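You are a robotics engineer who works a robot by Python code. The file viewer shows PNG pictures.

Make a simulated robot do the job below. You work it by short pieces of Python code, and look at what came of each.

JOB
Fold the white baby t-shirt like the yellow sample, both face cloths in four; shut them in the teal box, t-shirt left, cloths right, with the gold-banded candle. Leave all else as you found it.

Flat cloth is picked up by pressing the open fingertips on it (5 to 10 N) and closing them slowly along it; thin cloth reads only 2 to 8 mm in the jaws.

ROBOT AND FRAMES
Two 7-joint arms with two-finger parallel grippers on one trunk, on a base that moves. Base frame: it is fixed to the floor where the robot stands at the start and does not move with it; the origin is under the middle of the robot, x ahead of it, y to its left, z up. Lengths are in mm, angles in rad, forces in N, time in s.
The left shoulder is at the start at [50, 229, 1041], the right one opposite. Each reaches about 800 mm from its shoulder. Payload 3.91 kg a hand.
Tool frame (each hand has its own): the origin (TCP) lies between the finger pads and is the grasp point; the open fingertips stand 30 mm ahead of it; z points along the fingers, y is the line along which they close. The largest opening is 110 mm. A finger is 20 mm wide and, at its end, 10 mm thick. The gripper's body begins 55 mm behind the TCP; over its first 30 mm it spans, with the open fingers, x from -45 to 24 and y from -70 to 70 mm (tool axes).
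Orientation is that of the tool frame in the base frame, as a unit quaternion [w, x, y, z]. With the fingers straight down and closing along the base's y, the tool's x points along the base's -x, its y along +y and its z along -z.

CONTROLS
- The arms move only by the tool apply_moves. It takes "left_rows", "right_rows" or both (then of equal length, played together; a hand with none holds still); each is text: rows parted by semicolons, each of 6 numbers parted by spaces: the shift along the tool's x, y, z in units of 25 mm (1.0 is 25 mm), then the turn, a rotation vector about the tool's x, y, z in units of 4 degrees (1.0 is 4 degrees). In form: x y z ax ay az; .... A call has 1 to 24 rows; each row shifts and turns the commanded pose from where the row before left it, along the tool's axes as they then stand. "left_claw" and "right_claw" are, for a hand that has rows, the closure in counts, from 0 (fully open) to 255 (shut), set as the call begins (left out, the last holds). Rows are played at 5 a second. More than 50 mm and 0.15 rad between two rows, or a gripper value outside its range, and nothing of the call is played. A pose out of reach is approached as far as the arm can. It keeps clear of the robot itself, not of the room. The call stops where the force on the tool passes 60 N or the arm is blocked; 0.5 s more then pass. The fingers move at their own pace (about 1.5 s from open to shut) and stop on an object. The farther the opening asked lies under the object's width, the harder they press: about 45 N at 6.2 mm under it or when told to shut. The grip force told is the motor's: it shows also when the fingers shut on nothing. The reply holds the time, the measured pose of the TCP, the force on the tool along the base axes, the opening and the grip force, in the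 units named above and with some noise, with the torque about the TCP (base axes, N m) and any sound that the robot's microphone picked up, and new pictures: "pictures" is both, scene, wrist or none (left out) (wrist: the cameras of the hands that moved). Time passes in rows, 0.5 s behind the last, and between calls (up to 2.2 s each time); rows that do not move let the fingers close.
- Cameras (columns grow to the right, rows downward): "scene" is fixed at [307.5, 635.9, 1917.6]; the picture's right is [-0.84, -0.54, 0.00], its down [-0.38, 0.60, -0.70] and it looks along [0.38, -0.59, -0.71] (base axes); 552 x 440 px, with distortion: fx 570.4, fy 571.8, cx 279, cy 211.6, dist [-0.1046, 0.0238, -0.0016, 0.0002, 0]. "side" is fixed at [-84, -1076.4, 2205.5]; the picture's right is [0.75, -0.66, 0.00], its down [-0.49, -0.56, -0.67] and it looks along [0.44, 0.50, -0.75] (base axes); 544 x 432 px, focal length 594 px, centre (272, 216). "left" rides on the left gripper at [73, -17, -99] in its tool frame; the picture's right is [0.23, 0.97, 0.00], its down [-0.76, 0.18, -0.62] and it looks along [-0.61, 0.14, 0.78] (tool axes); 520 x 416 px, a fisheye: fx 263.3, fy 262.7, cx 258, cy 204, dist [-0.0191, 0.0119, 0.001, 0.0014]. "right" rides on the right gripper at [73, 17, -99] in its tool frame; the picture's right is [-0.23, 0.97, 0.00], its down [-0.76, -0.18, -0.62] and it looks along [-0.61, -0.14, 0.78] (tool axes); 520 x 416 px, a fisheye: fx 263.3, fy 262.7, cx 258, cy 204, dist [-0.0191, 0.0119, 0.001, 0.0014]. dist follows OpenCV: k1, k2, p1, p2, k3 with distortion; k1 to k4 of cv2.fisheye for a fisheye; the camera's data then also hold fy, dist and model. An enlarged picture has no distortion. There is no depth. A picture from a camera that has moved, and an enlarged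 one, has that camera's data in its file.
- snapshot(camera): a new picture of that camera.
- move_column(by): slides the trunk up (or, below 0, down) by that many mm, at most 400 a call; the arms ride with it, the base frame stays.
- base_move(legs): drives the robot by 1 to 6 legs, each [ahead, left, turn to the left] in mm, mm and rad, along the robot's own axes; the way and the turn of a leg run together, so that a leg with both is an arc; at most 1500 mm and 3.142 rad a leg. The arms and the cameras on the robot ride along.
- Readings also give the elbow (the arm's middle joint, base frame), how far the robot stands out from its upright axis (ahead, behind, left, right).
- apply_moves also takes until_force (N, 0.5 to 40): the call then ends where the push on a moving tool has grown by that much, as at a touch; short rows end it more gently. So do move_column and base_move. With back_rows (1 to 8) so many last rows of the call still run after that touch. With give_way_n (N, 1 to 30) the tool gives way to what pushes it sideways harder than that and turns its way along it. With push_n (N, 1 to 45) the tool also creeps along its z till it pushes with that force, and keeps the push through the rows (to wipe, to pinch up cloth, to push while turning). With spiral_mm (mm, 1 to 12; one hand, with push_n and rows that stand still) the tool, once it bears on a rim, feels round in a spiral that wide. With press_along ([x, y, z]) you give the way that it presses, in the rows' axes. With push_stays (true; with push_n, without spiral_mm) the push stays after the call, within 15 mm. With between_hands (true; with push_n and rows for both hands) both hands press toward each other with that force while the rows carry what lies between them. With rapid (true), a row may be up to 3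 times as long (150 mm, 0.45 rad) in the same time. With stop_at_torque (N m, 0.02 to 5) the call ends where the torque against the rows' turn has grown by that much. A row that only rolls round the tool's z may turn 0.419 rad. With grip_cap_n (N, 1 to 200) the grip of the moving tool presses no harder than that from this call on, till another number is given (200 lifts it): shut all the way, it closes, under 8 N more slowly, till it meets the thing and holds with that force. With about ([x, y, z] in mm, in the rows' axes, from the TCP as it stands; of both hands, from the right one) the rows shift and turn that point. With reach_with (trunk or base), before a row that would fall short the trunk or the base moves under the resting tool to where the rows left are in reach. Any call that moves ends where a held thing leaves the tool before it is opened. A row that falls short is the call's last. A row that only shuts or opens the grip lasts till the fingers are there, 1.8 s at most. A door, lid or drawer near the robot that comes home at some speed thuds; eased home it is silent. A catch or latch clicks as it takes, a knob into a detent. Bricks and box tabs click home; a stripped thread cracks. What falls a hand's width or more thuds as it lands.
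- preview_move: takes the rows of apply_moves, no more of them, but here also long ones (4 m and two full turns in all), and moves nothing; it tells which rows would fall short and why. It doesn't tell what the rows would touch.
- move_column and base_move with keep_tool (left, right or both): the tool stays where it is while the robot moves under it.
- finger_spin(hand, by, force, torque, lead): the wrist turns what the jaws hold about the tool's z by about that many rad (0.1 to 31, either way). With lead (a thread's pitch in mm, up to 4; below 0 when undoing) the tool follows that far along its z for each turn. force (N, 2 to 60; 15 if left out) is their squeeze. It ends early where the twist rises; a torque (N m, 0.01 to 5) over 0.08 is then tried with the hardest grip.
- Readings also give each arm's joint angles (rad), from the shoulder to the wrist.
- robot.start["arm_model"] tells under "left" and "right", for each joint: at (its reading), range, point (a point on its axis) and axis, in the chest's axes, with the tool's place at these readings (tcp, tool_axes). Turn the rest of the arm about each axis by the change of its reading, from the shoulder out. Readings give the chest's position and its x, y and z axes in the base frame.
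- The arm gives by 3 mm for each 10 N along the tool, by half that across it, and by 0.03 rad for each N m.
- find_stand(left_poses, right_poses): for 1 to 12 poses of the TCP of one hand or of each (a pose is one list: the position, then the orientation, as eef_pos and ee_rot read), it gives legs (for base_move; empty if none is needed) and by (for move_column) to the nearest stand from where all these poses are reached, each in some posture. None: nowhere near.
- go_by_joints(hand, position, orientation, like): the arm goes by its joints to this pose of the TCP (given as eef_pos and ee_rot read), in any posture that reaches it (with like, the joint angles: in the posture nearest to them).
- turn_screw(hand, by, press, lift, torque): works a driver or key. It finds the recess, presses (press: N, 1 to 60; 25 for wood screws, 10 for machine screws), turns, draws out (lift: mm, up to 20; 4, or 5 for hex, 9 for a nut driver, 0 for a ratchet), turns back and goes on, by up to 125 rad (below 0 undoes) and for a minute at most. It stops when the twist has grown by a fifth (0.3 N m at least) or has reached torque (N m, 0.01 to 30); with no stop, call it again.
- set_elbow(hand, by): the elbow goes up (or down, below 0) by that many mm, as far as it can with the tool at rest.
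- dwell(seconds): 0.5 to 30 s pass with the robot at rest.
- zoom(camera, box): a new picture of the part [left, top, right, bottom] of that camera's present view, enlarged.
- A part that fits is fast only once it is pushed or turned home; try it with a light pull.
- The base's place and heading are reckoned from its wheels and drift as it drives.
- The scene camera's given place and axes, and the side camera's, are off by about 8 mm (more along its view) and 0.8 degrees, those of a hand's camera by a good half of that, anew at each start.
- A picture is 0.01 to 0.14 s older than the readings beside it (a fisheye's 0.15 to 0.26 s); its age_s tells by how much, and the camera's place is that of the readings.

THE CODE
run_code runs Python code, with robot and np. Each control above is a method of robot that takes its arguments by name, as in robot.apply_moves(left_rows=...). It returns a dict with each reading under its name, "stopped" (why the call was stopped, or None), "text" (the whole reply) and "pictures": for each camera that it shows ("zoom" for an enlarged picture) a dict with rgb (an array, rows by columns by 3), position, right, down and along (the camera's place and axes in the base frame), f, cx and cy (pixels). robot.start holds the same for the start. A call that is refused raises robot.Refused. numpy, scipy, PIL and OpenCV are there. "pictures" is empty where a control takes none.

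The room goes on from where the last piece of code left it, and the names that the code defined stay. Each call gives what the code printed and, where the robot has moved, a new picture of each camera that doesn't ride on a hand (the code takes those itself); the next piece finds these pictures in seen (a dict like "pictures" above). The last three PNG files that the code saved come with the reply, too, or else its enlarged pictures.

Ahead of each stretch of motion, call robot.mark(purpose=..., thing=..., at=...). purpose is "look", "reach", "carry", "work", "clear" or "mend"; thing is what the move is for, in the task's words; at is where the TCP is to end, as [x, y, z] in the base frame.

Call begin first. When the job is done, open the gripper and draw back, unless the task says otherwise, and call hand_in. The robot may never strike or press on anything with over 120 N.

Request:
begin()

```text
The code runs in /workdir/runs/start0.
t: 0.0
left_eef_pos: [403.4, 220.1, 960.1]
left_ee_rot: [0.002, -0.002, 1.0, -0.003]
left_wrist_force: [0.0, 0.0, 0.0]
left_ft_torque: [0.0, 0.0, 0.0]
left_gripper_width: 110.0
left_finger_force: 0.1
left_joint angles: [1.878, 0.944, -1.58, 1.976, 1.833, -1.71, 1.054]
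left_elbow: [238.9, 468.2, 1101.1]
right_eef_pos: [351.6, -421.4, 1002.1]
right_ee_rot: [-0.001, -0.004, 1.0, 0.003]
right_wrist_force: [0.0, 0.0, 0.0]
right_ft_torque: [0.0, 0.0, 0.0]
right_gripper_width: 110.0
right_finger_force: 0.0
right_joint angles: [0.009, 1.939, 0.222, 1.894, 2.002, -1.66, 0.375]
right_elbow: [67.9, -516.8, 1156.9]
trunk travel left (down, up): [-261.0, 242.0]
robot x, y, heading: [-0.8, 3.3, 0.002]
stands out: [450.0, 300.0, 530.0, 580.0]
chest position: [0.0, -0.0, 1041.1]
chest axes: [[1.0, 0.0, 0.0], [0.0, 1.0, 0.0], [0.0, 0.0, 1.0]]
at 0 s; pictures: scene, side
```

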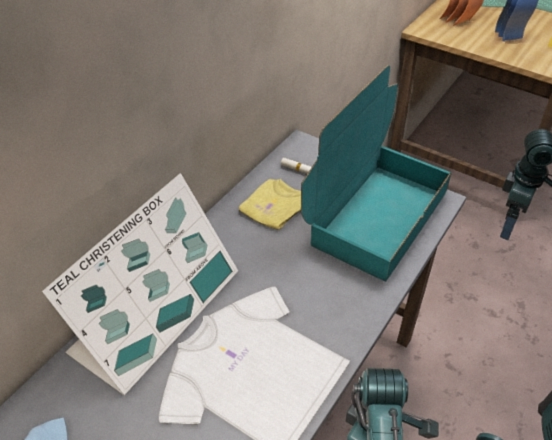

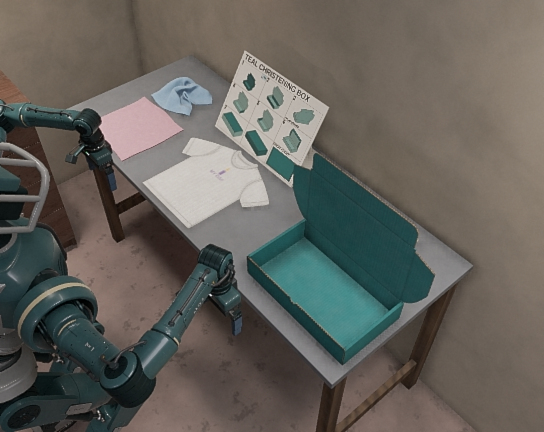

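```python
import numpy as np, cv2, json
from PIL import Image
print(robot.start.keys())
for k,v in robot.start.items():
    if k not in('pictures','text'): print(k, v)
for c,p in robot.start['pictures'].items():
    print(c,{k:v for k,v in p.items() if k!='rgb'})
r=robot.zoom(camera='scene',box=[30,160,250,400])
print({k:v for k,v in r['pictures']['zoom'].items() if k!='rgb'}, r['pictures']['zoom']['rgb'].shape)
r=robot.zoom(camera='side',box=[205,40,340,195])
r=robot.zoom(camera='scene',box=[225,140,345,240])
```

```text
dict_keys(['stopped', 'text', 't', 'left_eef_pos', 'left_ee_rot', 'left_wrist_force', 'left_ft_torque', 'left_gripper_width', 'left_finger_force', 'left_joint angles', 'left_elbow', 'right_eef_pos', 'right_ee_rot', 'right_wrist_force', 'right_ft_torque', 'right_gripper_width', 'right_finger_force', 'right_joint angles', 'right_elbow', 'trunk travel left (down, up)', 'robot x, y, heading', 'stands out', 'chest position', 'chest axes', 'pictures', 'arm_model'])
stopped None
t 0.0
left_eef_pos [403.4, 220.1, 960.1]
left_ee_rot [0.002, -0.002, 1.0, -0.003]
left_wrist_force [0.0, 0.0, 0.0]
left_ft_torque [0.0, 0.0, 0.0]
left_gripper_width 110.0
left_finger_force 0.1
left_joint angles [1.878, 0.944, -1.58, 1.976, 1.833, -1.71, 1.054]
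left_elbow [238.9, 468.2, 1101.1]
right_eef_pos [351.6, -421.4, 1002.1]
right_ee_rot [-0.001, -0.004, 1.0, 0.003]
right_wrist_force [0.0, 0.0, 0.0]
right_ft_torque [0.0, 0.0, 0.0]
right_gripper_width 110.0
right_finger_force 0.0
right_joint angles [0.009, 1.939, 0.222, 1.894, 2.002, -1.66, 0.375]
right_elbow [67.9, -516.8, 1156.9]
trunk travel left (down, up) [-261.0, 242.0]
robot x, y, heading [-0.8, 3.3, 0.002]
stands out [450.0, 300.0, 530.0, 580.0]
chest position [0.0, -0.0, 1041.1]
chest axes [[1.0, 0.0, 0.0], [0.0, 1.0, 0.0], [0.0, 0.0, 1.0]]
arm_model {'left': {'at': [1.8778, 0.94457, -1.5797, 1.97606, 1.83225, -1.71112, 1.05366], 'range': [[-1.15192, 2.96706], [-0.40143, 2.56563], [-2.56563, 2.56563], [0.03491, 2.51327], [-2.86234, 2.86234], [-2.00713, 2.00713], [-3.00197, 3.00197]], 'point': [[50.0, 164.6, 0.0], [50.0, 229.0, 0.0], [102.0, 304.4, 16.5], [238.7, 468.5, 59.6], [302.3, 396.4, 78.9], [402.7, 221.3, 109.0], [402.9, 221.0, 54.0]], 'axis': [[0.0, -1.0, 0.0], [-0.3022, 0.0, 0.9532], [-0.5587, -0.8103, -0.1771], [0.2953, 0.0052, -0.9554], [-0.492, 0.8581, -0.1474], [-0.8675, -0.4974, -0.0003], [-0.0041, 0.0065, 1.0]], 'slides': [False, False, False, False, False, False, False], 'tcp': [403.4, 220.1, -81.0], 'tool_axes': [[-1.0, -0.0035, -0.0041], [-0.0035, 1.0, -0.0065], [0.0041, -0.0065, -1.0]]}, 'right': {'at': [0.00908, 1.93924, 0.22218, 1.89298, 2.00102, -1.66051, 0.37472], 'range': [[-1.15192, 2.96706], [-0.40143, 2.56563], [-2.56563, 2.56563], [0.03491, 2.51327], [-2.86234, 2.86234], [-2.00713, 2.00713], [-3.00197, 3.00197]], 'point': [[50.0, -164.6, 0.0], [50.0, -229.0, 0.0], [49.7, -315.8, 33.5], [68.4, -516.6, 115.9], [163.3, -498.2, 132.7], [351.9, -422.6, 150.9], [351.7, -422.3, 95.9]], 'axis': [[0.0, -1.0, 0.0], [-1.0, 0.0, -0.0091], [-0.0033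, -0.9329, 0.3601], [-0.2287, 0.3513, 0.9079], [0.9244, 0.3707, 0.0894], [0.3728, -0.9279, -0.0065], [-0.0026, 0.006, -1.0]], 'slides': [False, False, False, False, False, False, False], 'tcp': [351.4, -421.5, -39.0], 'tool_axes': [[-1.0, -0.0073, 0.0026], [-0.0072, 1.0, 0.006], [-0.0026, 0.006, -1.0]]}}
scene {'position': array([ 307.5,  635.9, 1917.6]), 'right': array([-0.8441, -0.5363,  0.    ]), 'down': array([-0.3823,  0.6018, -0.7012]), 'along': array([ 0.376 , -0.5919, -0.7129]), 'f': 570.4, 'cx': 279.0, 'cy': 211.6, 'fy': 571.8, 'dist': array([-0.1046,  0.0238, -0.0016,  0.0002,  0.    ]), 'model': 'radial', 'age_s': 0.057}
right {'position': array([ 277.3, -406.3, 1101. ]), 'right': array([0.2213, 0.9752, 0.0047]), 'down': array([ 0.7648, -0.1766,  0.6196]), 'along': array([ 0.6051, -0.1334, -0.7849]), 'f': 263.3, 'cx': 258.0, 'cy': 204.0, 'fy': 262.7, 'dist': array([-0.0191,  0.0119,  0.001 ,  0.0014]), 'model': 'fisheye', 'age_s': 0.178}
left {'position': array([ 330.1,  203.4, 1058.7]), 'right': array([-0.2294,  0.9733, -0.0071]), 'down': array([0.7592, 0.1835, 0.6243]), 'along': array([ 0.609 ,  0.1379, -0.7811]), 'f': 263.3, 'cx': 258.0, 'cy': 204.0, 'fy': 262.7, 'dist': array([-0.0191,  0.0119,  0.001 ,  0.0014]), 'model': 'fisheye', 'age_s': 0.195}
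side {'position': array([  -84. , -1076.4,  2205.5]), 'right': array([ 0.7522, -0.6589,  0.    ]), 'down': array([-0.4912, -0.5608, -0.6665]), 'along': array([ 0.4392,  0.5013, -0.7455]), 'f': 593.5, 'cx': 272.0, 'cy': 216.0, 'age_s': 0.064}
{'position': array([ 307.5,  635.9, 1917.6]), 'right': array([-0.8441, -0.5363,  0.    ]), 'down': array([-0.3823,  0.6018, -0.7012]), 'along': array([ 0.376 , -0.5919, -0.7129]), 'f': 1023.4, 'cx': 532.8, 'cy': 93.9, 'age_s': 0.057} (443, 552, 3)
at 0 s; pictures: 002_zoom.png, 003_zoom.png, 004_zoom.png
```

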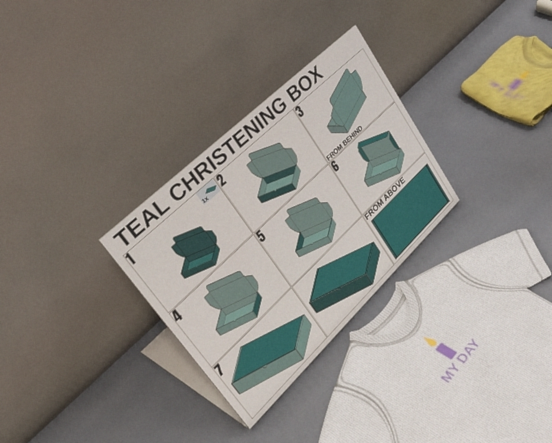

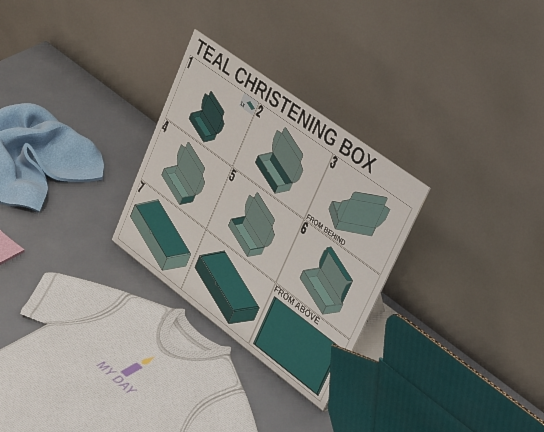

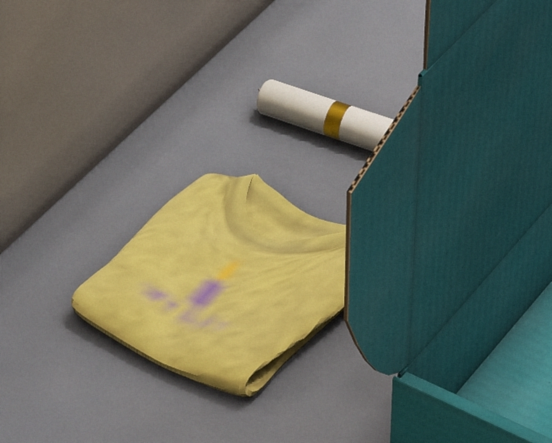

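```python
def save(rgb,name,scale=1):
    im=Image.fromarray(np.asarray(rgb).astype(np.uint8))
    if scale!=1: im=im.resize((int(im.width*scale),int(im.height*scale)),Image.LANCZOS)
    im.save(name)
save(robot.start['pictures']['left']['rgb'],'l0.png',2)
save(robot.start['pictures']['right']['rgb'],'r0.png',2)
r=robot.zoom(camera='side',box=[235,140,445,375]); save(r['pictures']['zoom']['rgb'],'box0.png',2)
```

```text
at 0 s; pictures: l0.png, r0.png, box0.png
```

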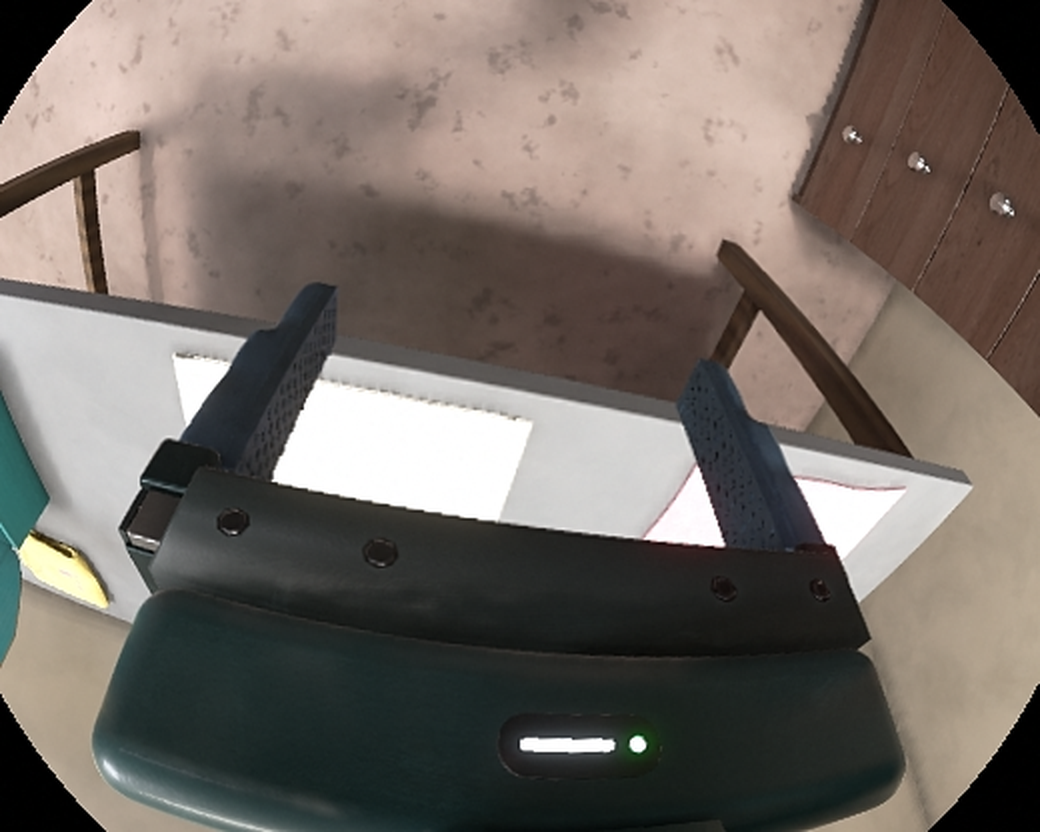

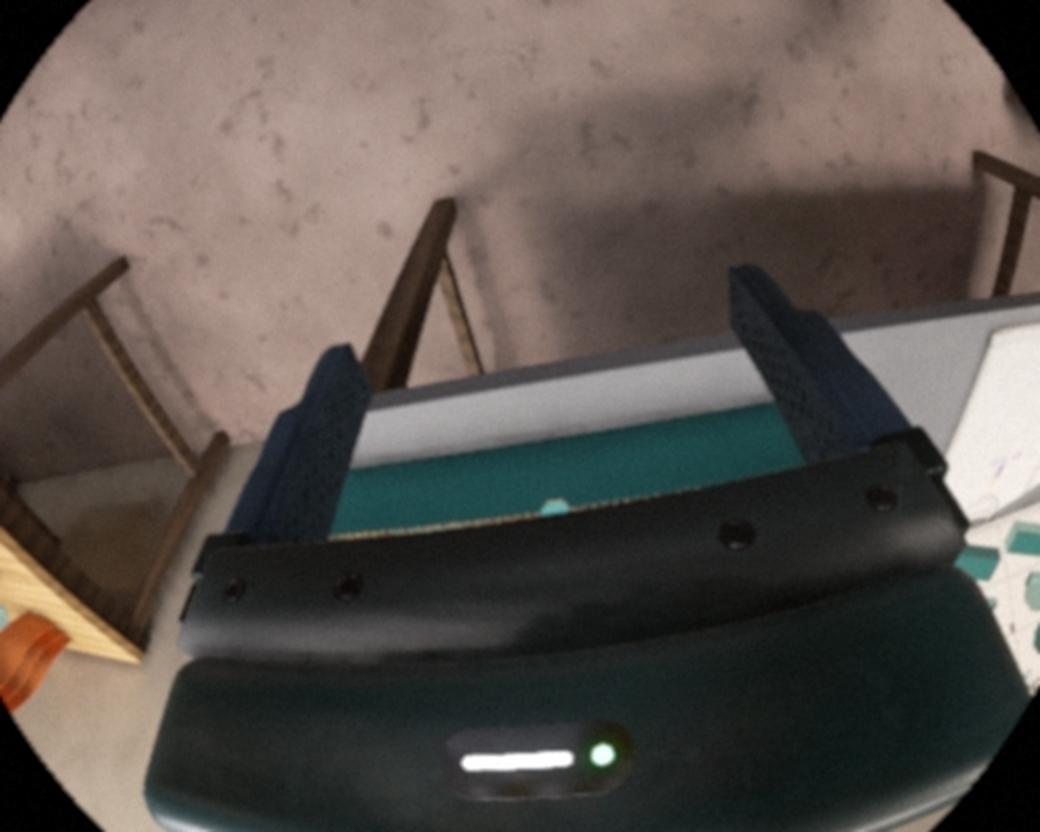

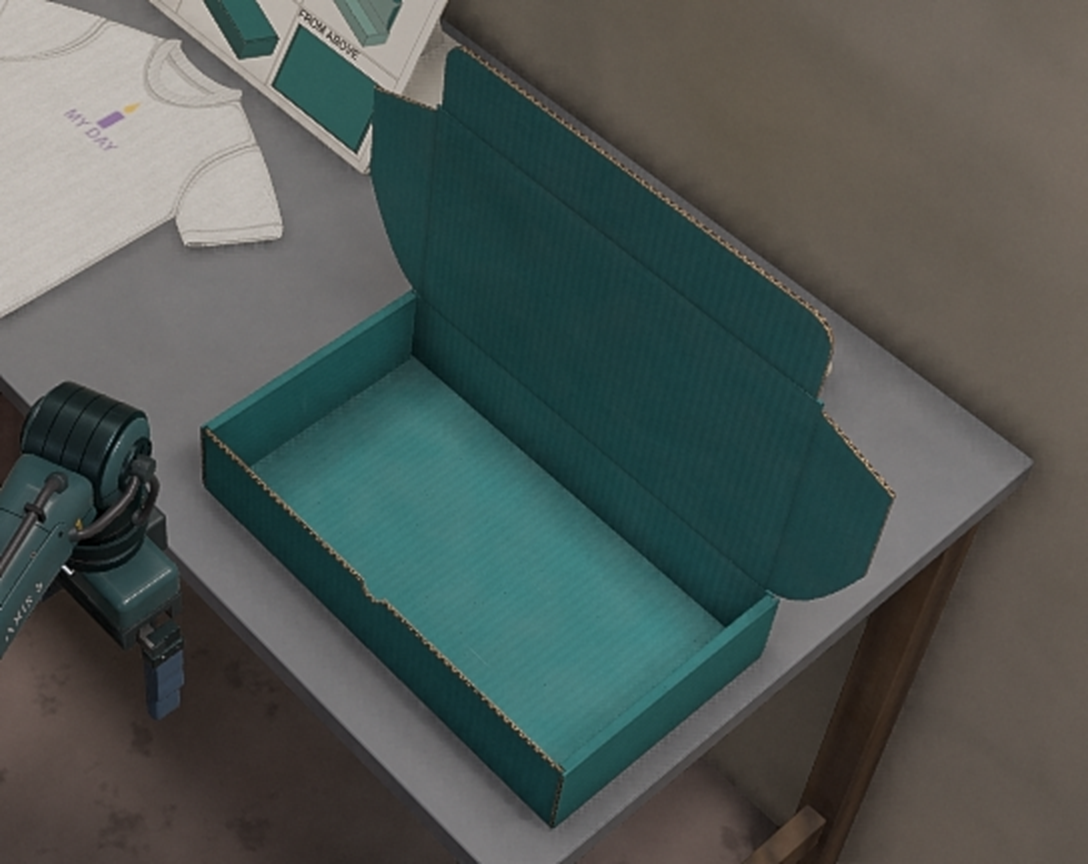

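```python
r=robot.zoom(camera='side',box=[255,70,335,160]); save(r['pictures']['zoom']['rgb'],'a.png',2)
r=robot.zoom(camera='scene',box=[150,185,245,310]); save(r['pictures']['zoom']['rgb'],'b.png',2)
r=robot.zoom(camera='side',box=[85,60,225,180]); save(r['pictures']['zoom']['rgb'],'c.png',2)
```

```text
at 0 s; pictures: a.png, b.png, c.png
```

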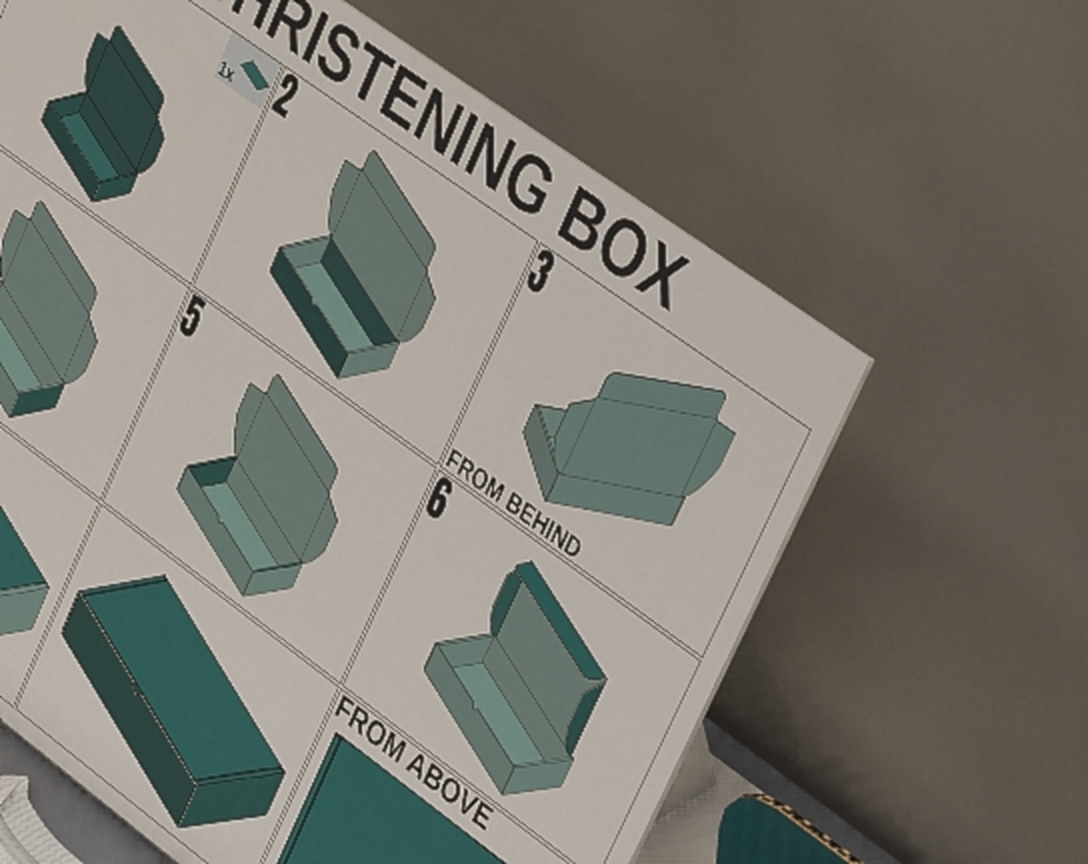

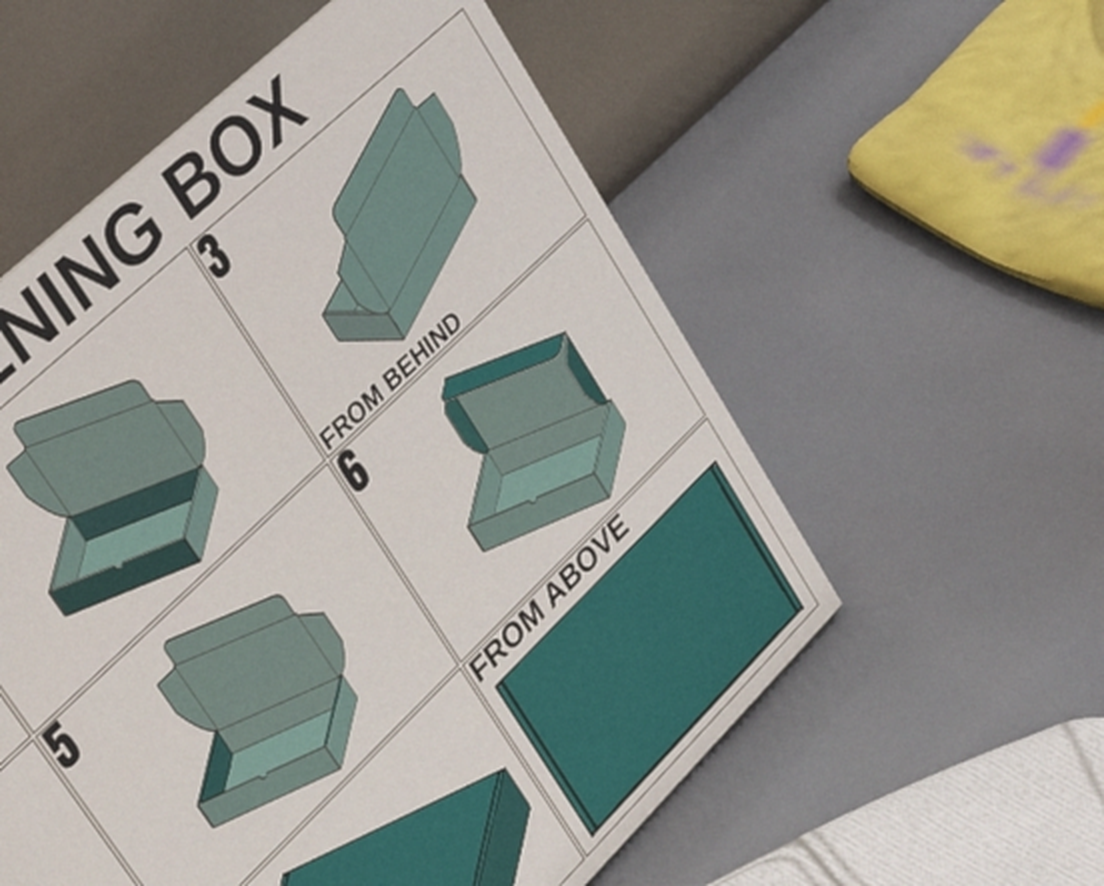

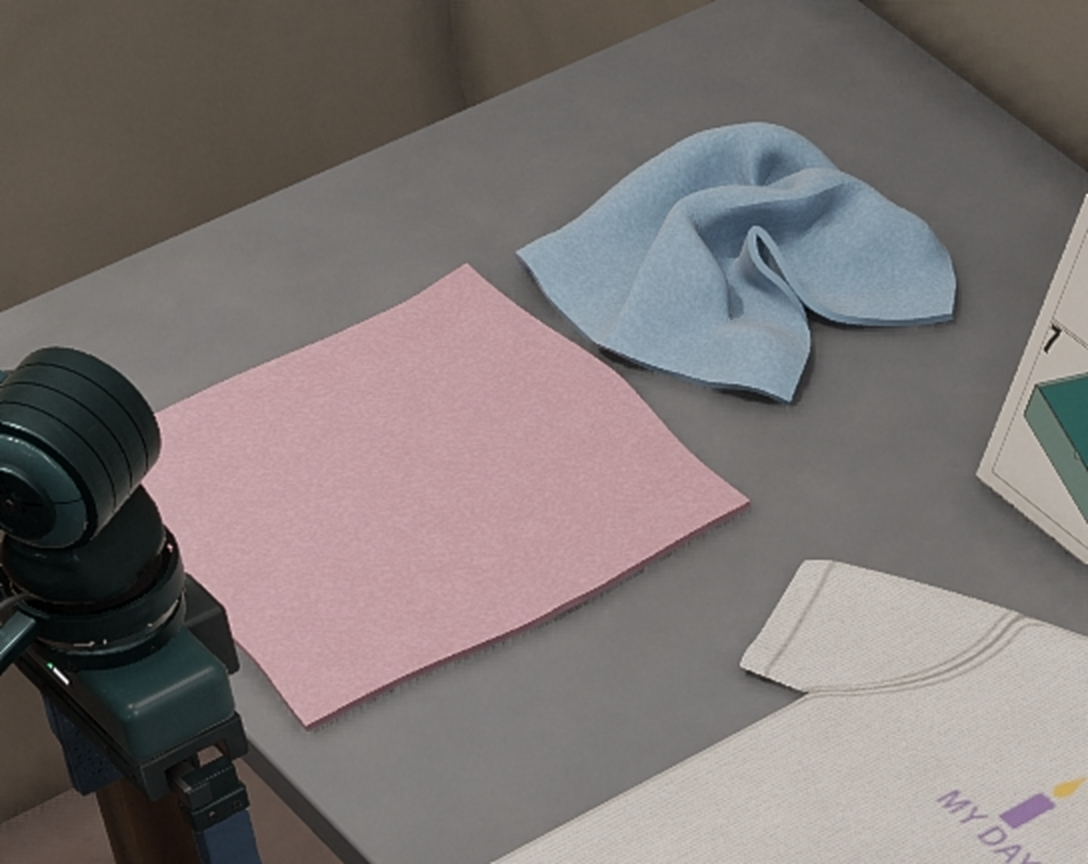

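```python
from scipy.spatial.transform import Rotation as R
def camR(p):
    M=np.array([p['right'],p['down'],p['along']],float)
    U,S,Vt=np.linalg.svd(M); return U@Vt
def Kof(p): return np.array([[p['f'],0,p['cx']],[0,p.get('fy',p['f']),p['cy']],[0,0,1.]])
def ray(p,uv):
    uv=np.array(uv,float).reshape(-1,1,2)
    K=Kof(p)
    if p.get('model')=='fisheye': n=cv2.fisheye.undistortPoints(uv,K,np.array(p['dist'],float))
    elif p.get('model')=='radial': n=cv2.undistortPoints(uv,K,np.array(p['dist'],float))
    else: n=(uv-K[:2,2])/np.array([K[0,0],K[1,1]])
    n=n.reshape(-1,2); d=np.c_[n,np.ones(len(n))]@camR(p)
    return d/np.linalg.norm(d,axis=1,keepdims=True)
def onz(p,uv,z):
    d=ray(p,uv); o=np.array(p['position'],float)
    t=(z-o[2])/d[:,2]; return (o+d*t[:,None]).squeeze()
def proj(p,X):
    X=np.array(X,float).reshape(-1,3); c=(X-np.array(p['position']))@camR(p).T
    K=Kof(p)
    if p.get('model')=='fisheye':
        r=np.hypot(c[:,0],c[:,1]); th=np.arctan2(r,c[:,2]); k=p['dist']
        td=th*(1+k[0]*th**2+k[1]*th**4+k[2]*th**6+k[3]*th**8); n=c[:,:2]*(td/np.maximum(r,1e-9))[:,None]
    else:
        n=c[:,:2]/c[:,2:3]
        if p.get('model')=='radial':
            k1,k2,p1,p2,k3=p['dist']; x,y=n[:,0],n[:,1]; r2=x*x+y*y; s=1+k1*r2+k2*r2**2+k3*r2**3
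            n=np.c_[x*s+2*p1*x*y+p2*(r2+2*x*x), y*s+p1*(r2+2*y*y)+2*p2*x*y]
    return n*np.array([K[0,0],K[1,1]])+K[:2,2]
def tri(obs):
    A=np.zeros((3,3));b=np.zeros(3);L=[]
    for p,uv in obs:
        d=ray(p,uv)[0];o=np.array(p['position'],float);M=np.eye(3)-np.outer(d,d);A+=M;b+=M@o;L.append((M,o))
    X=np.linalg.solve(A,b); return X,[round(float(np.linalg.norm(M@(X-o))),1) for M,o in L]
def ortho(p,z,xr,yr,s=1.0,grid=50):
    # picture: up=+x, left=+y ; s px per mm
    W=int((yr[1]-yr[0])*s);H=int((xr[1]-xr[0])*s)
    yy,xx=np.meshgrid(yr[1]-np.arange(W)/s,xr[1]-np.arange(H)/s)
    uv=proj(p,np.c_[xx.ravel(),yy.ravel(),np.full(xx.size,z)]).astype(np.float32).reshape(H,W,2)
    im=cv2.remap(np.ascontiguousarray(p['rgb']),uv[...,0],uv[...,1],cv2.INTER_CUBIC)
    if grid:
        ov=im.copy()
        for x in range(int(np.ceil(xr[0]/grid))*grid,int(xr[1])+1,grid):
            v=int(round((xr[1]-x)*s)); cv2.line(ov,(0,v),(W,v),(255,0,0),1); cv2.putText(im,str(x),(2,v-2),0,0.4,(255,255,0),1); cv2.putText(ov,str(x),(2,v-2),0,0.4,(255,255,0),1)
        for y in range(int(np.ceil(yr[0]/grid))*grid,int(yr[1])+1,grid):
            u=int(round((yr[1]-y)*s)); cv2.line(ov,(u,0),(u,H),(255,0,0),1); cv2.putText(im,str(y),(u+2,12),0,0.4,(255,255,0),1); cv2.putText(ov,str(y),(u+2,12),0,0.4,(255,255,0),1)
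        im=cv2.addWeighted(im,0.7,ov,0.3,0)
    return im
def Z(cam,box): return robot.zoom(camera=cam,box=box)['pictures']['zoom']
S0=robot.start['pictures']
zs=Z('scene',[150,275,360,440]); zd=Z('side',[135,125,280,240])
save(zs['rgb'],'a.png',2); save(zd['rgb'],'b.png',2)
for a,b in [((466,197),(332,387)),((298,130),(473,265)),((349,361),(187,229)),((276,287),(269,205)),((387,279),(247,271))]:
    print(tri([(S0['scene'],a),(S0['side'],b)]))
```

```text
(array([ 484.56531672, -658.79023187,  772.63796868]), [2.4, 2.4])
(array([1066.97411543, -664.27636596,  779.56325687]), [10.0, 10.0])
(array([517.51525016,  10.10777853, 790.16089518]), [4.1, 4.1])
(array([773.21910855, -80.2293011 , 786.85981594]), [2.5, 2.5])
(array([ 547.9234614 , -242.57269422,  794.64453428]), [0.7, 0.7])
at 0 s; pictures: a.png, b.png
```

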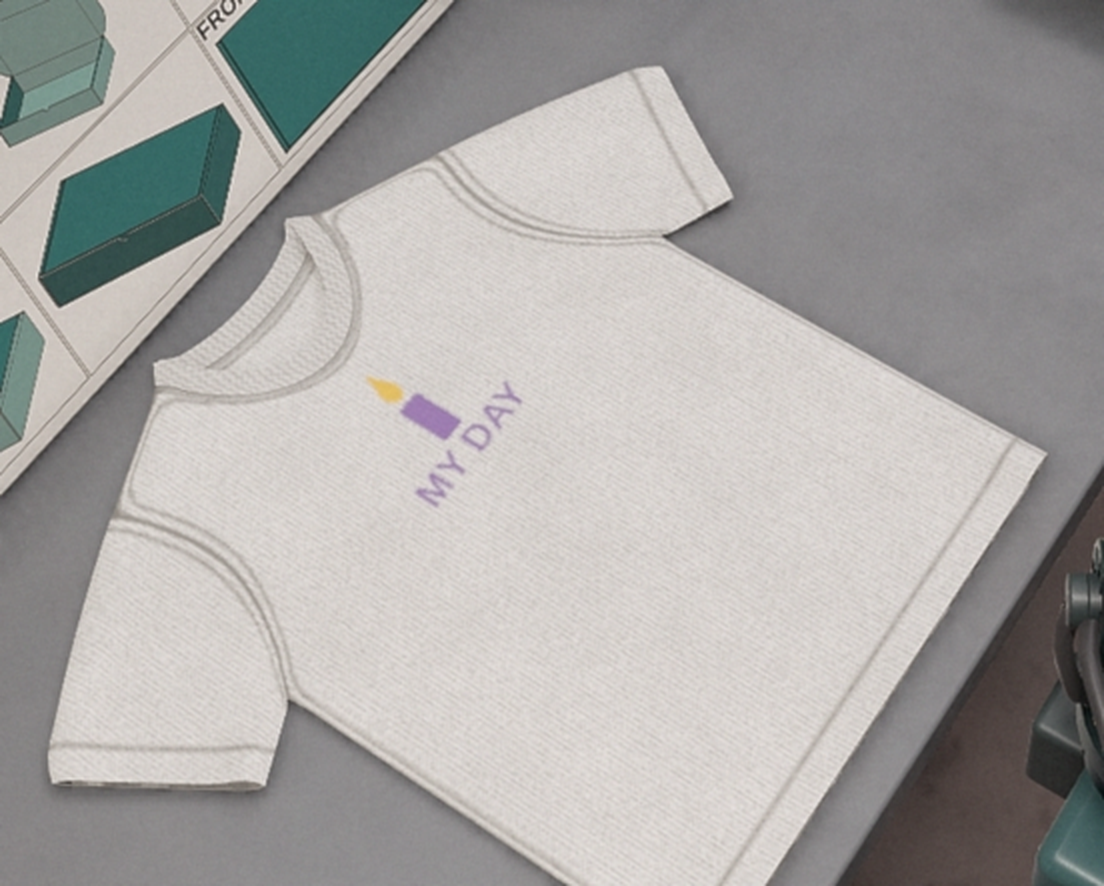

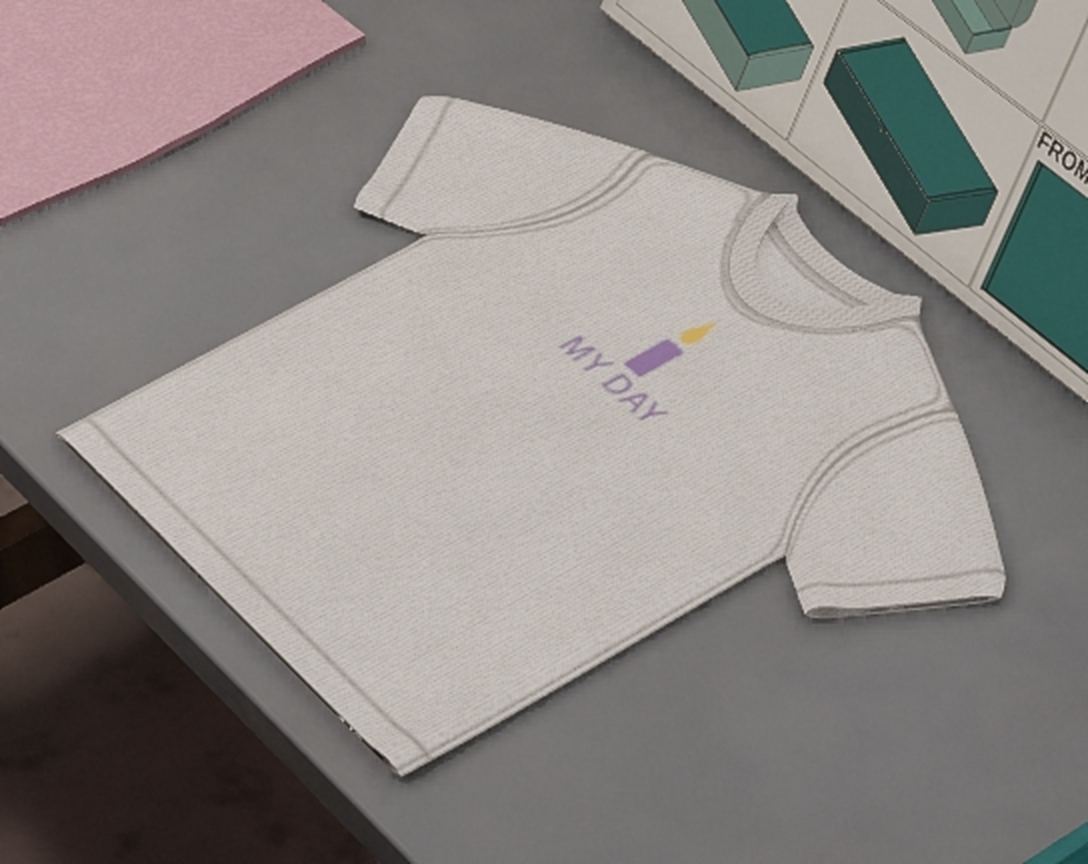

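```python
def h(p): return (p[0]/2-0.25,p[1]/2-0.25)
pairs=[((1046,455),(401,771)),((732,198),(808,612)),((663,67),(1003,596)),((664,236),(787,556)),((288,698),(424,235)),((265,786),(356,207)),((54,783),(423,98)),((156,362),(796,195)),((288,219),(920,297)),((368,377),(715,321))]
for a,b in pairs:
    print(tri([(zs,h(a)),(zd,h(b))]))
save(ortho(S0['scene'],782,(450,1120),(-700,760),0.9),'a.png')
save(ortho(S0['side'],782,(450,1120),(-700,860),0.9),'b.png')
```

```text
(array([519.23586919,   9.89257218, 792.657206  ]), [0.5, 0.5])
(array([703.65621899, -31.30906981, 791.14810928]), [1.2, 1.2])
(array([772.76000511, -78.81685343, 789.48110436]), [2.5, 2.5])
(array([719.22360728,   1.92285951, 789.3689151 ]), [0.9, 0.9])
(array([722.98959882, 270.72400337, 794.42463076]), [2.5, 2.5])
(array([708.16468594, 304.77581044, 797.0755149 ]), [1.8, 1.8])
(array([778.48578434, 347.98612288, 796.48059705]), [2.1, 2.1])
(array([869.50717595, 178.47972836, 792.99962783]), [0.0, 0.0])
(array([868.15562518,  87.44782675, 791.59268958]), [0.9, 0.9])
(array([786.26468232, 135.22980594, 794.22629614]), [0.1, 0.1])
at 0 s; pictures: a.png, b.png
```

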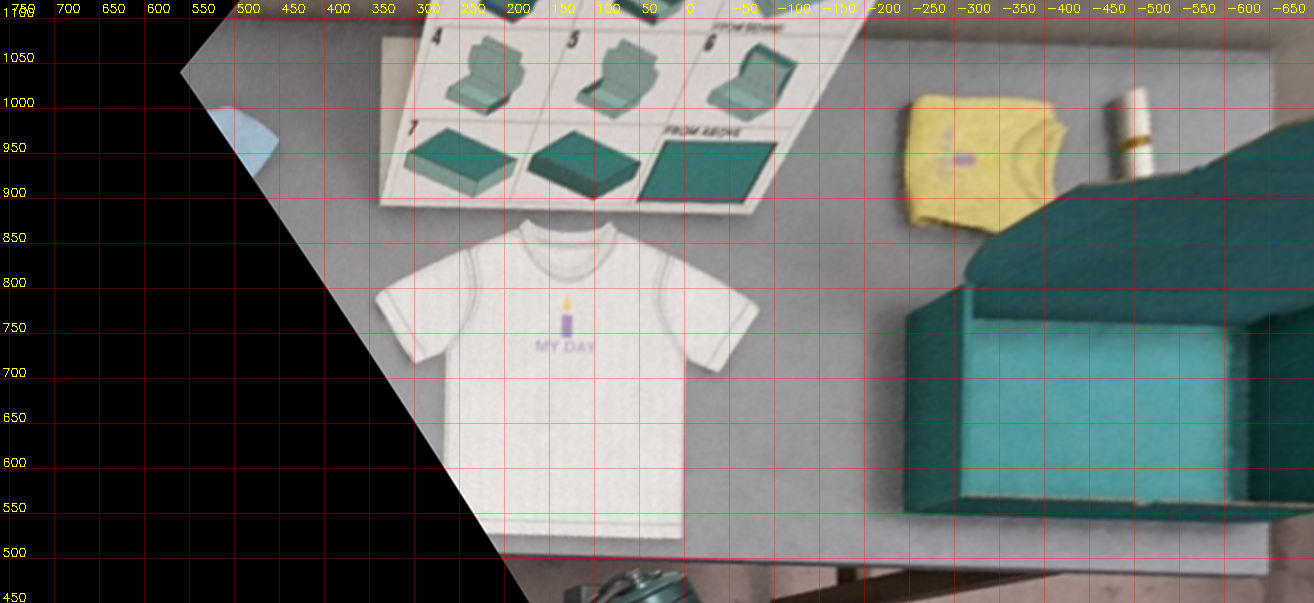

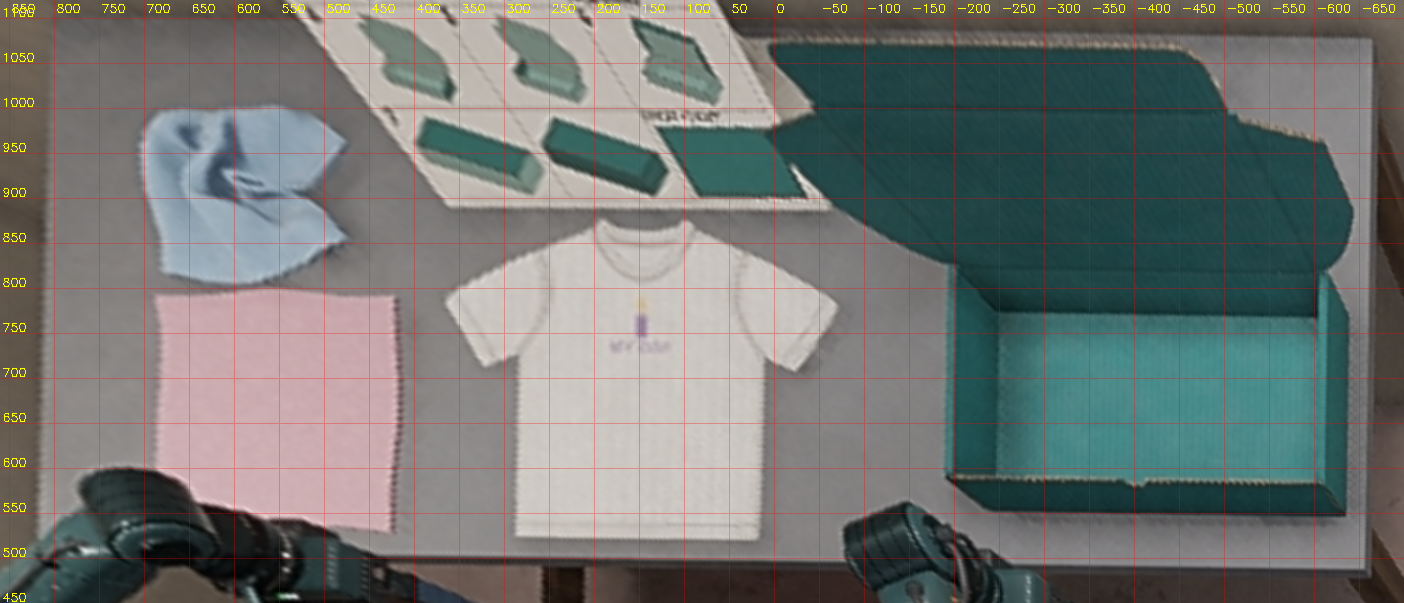

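```python
z1=Z('scene',[232,165,312,235]); save(z1['rgb'],'a.png',2)
z2=Z('scene',[380,0,552,130]); save(z2['rgb'],'b.png',1.5)
z3=Z('side',[380,195,480,310]); save(z3['rgb'],'c.png',1.5)
```

```text
at 0 s; pictures: a.png, b.png, c.png
```

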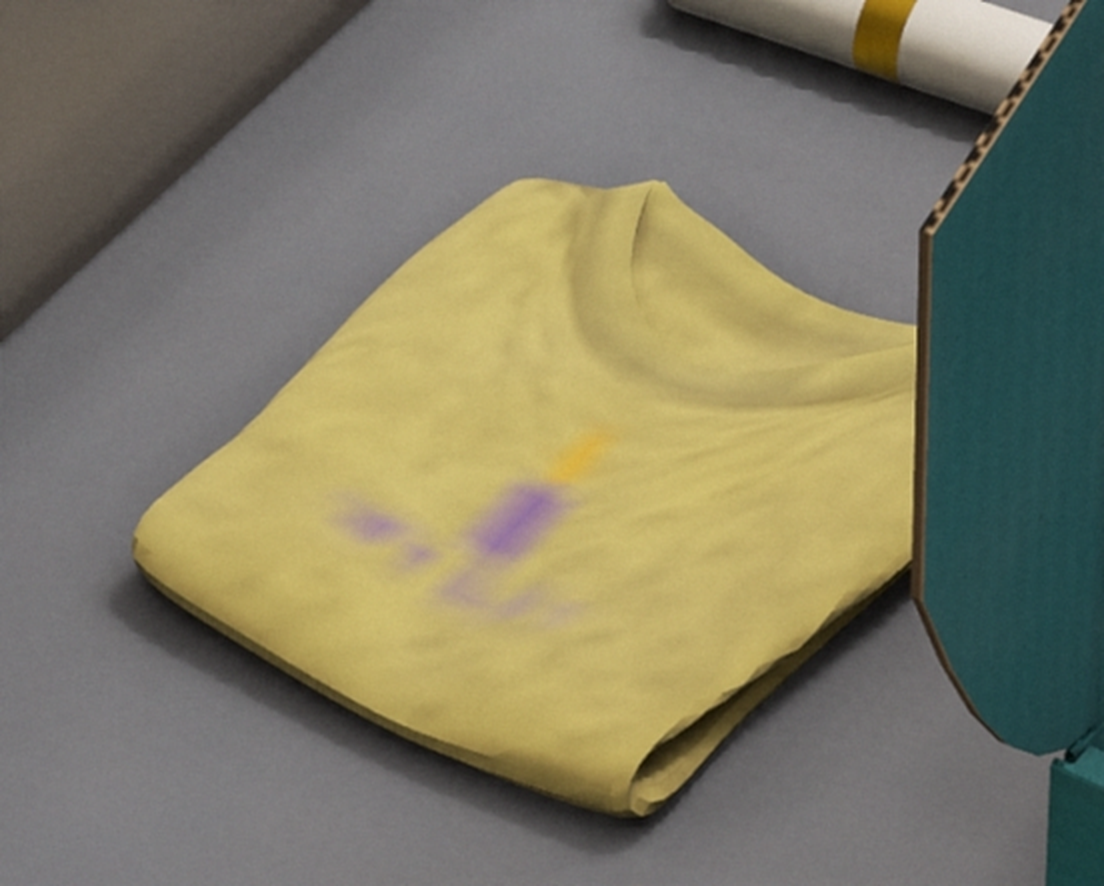

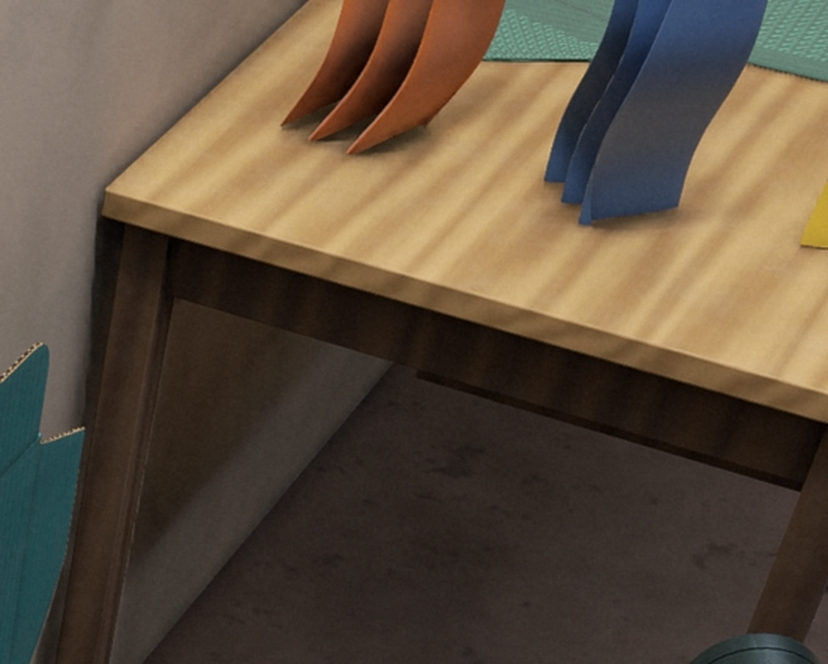

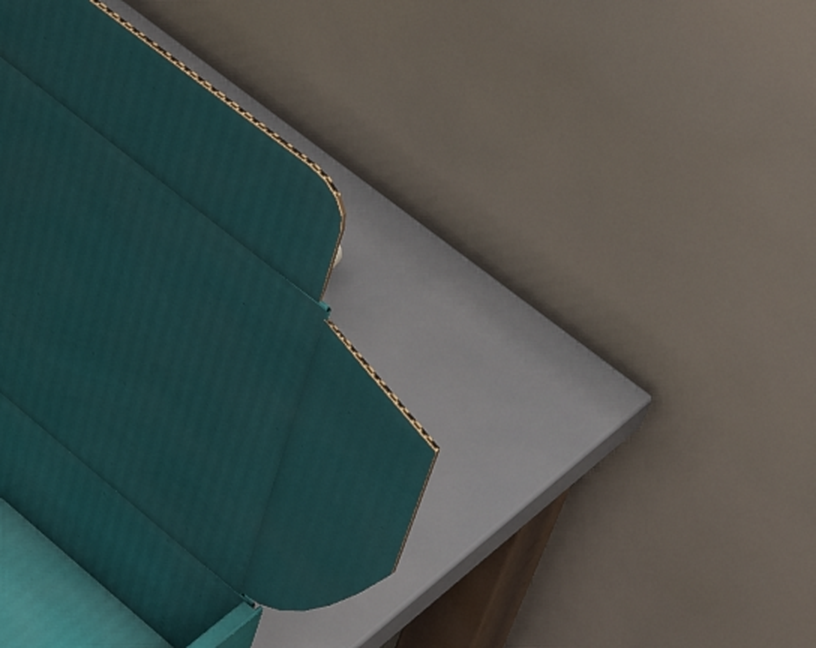

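```python
def q2R(q): return R.from_quat([q[1],q[2],q[3],q[0]]).as_matrix()
def R2q(M):
    q=R.from_matrix(M).as_quat(); return [q[3],q[0],q[1],q[2]]
ST=robot.start
def tipcorners(st,hand):
    P=np.array(st[hand+'_eef_pos']);M=q2R(st[hand+'_ee_rot']);w=st[hand+'_gripper_width']/2
    return np.array([P+M@np.array([x,s*y,30]) for s in(1,-1) for x,y in((10,w),(10,w+10),(-10,w+10),(-10,w))])
def mark(p,X,name=None,scale=2,col=(255,0,0)):
    im=cv2.resize(np.ascontiguousarray(p['rgb']),None,fx=scale,fy=scale,interpolation=cv2.INTER_CUBIC)
    for i,uv in enumerate(proj(p,X)):
        if np.all(np.abs(uv)<5000):
            c=(int(round((uv[0]+.5)*scale-.5)),int(round((uv[1]+.5)*scale-.5))); cv2.circle(im,c,2,col,-1); cv2.putText(im,str(i),(c[0]+3,c[1]-3),0,0.4,col,1)
    if name: save(im,name)
    return im
za=Z('scene',[475,180,552,250]); mark(za,tipcorners(ST,'right'),'a.png')
zb=Z('side',[200,275,280,345]); mark(zb,tipcorners(ST,'right'),'b.png')
zc=Z('side',[55,135,135,205]); mark(zc,tipcorners(ST,'left'),'c.png')
```

```text
at 0 s; pictures: a.png, b.png, c.png
```

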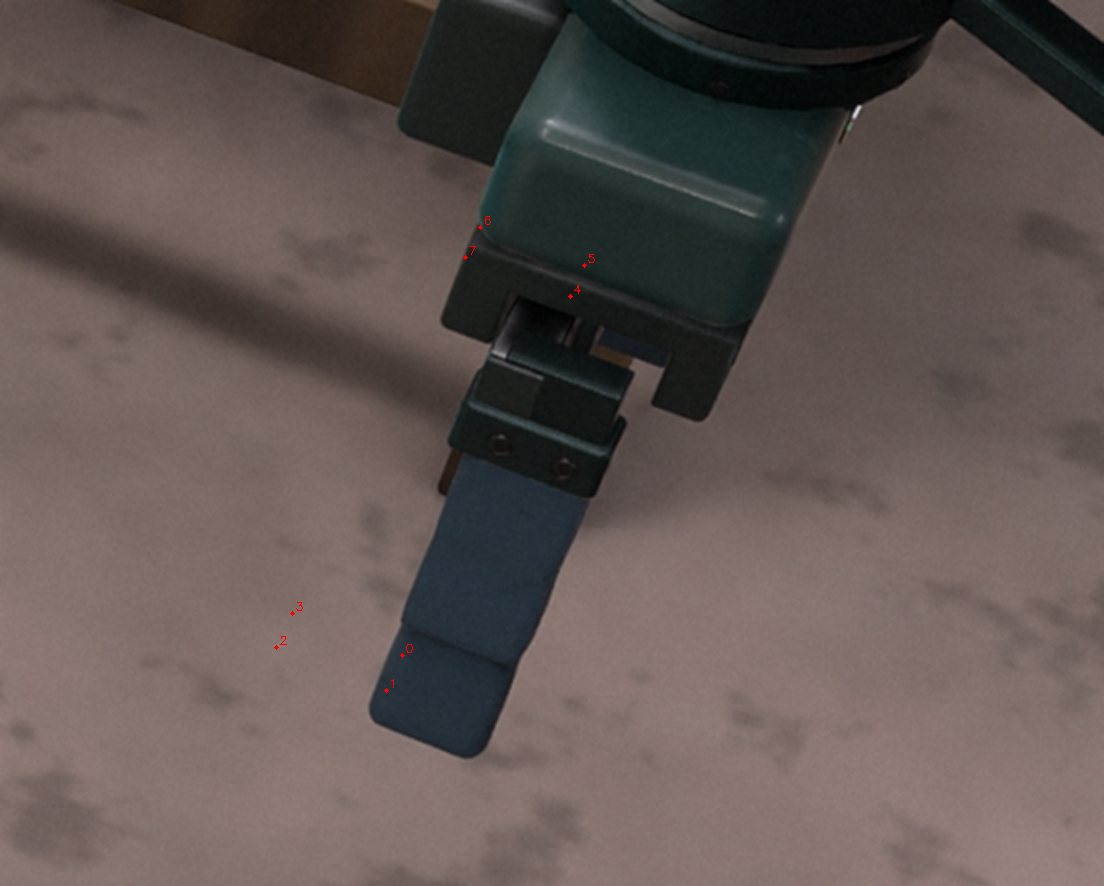

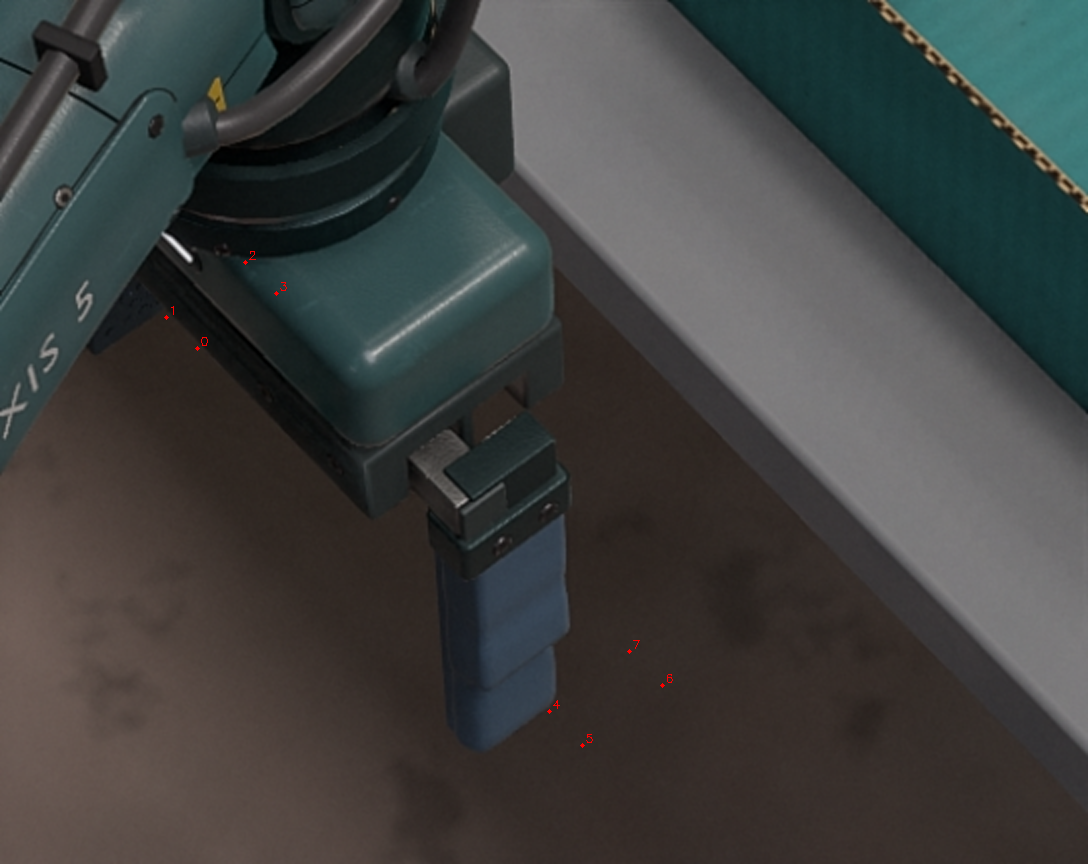

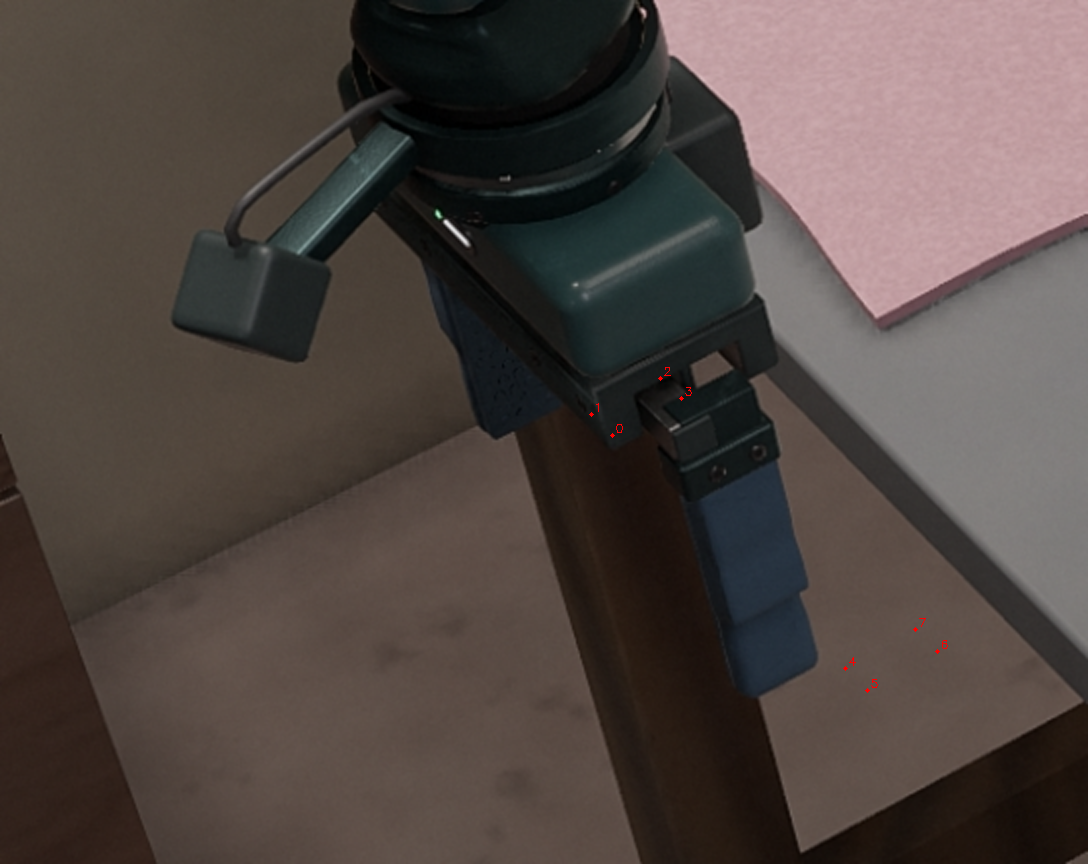

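```python
zbs=Z('scene',[295,55,475,290]); save(zbs['rgb'],'a.png',2)
zbd=Z('side',[235,140,480,400]); save(zbd['rgb'],'b.png',2)
zl=Z('left',[60,120,300,290]); save(zl['rgb'],'c.png',2)
```

```text
at 0 s; pictures: a.png, b.png, c.png
```

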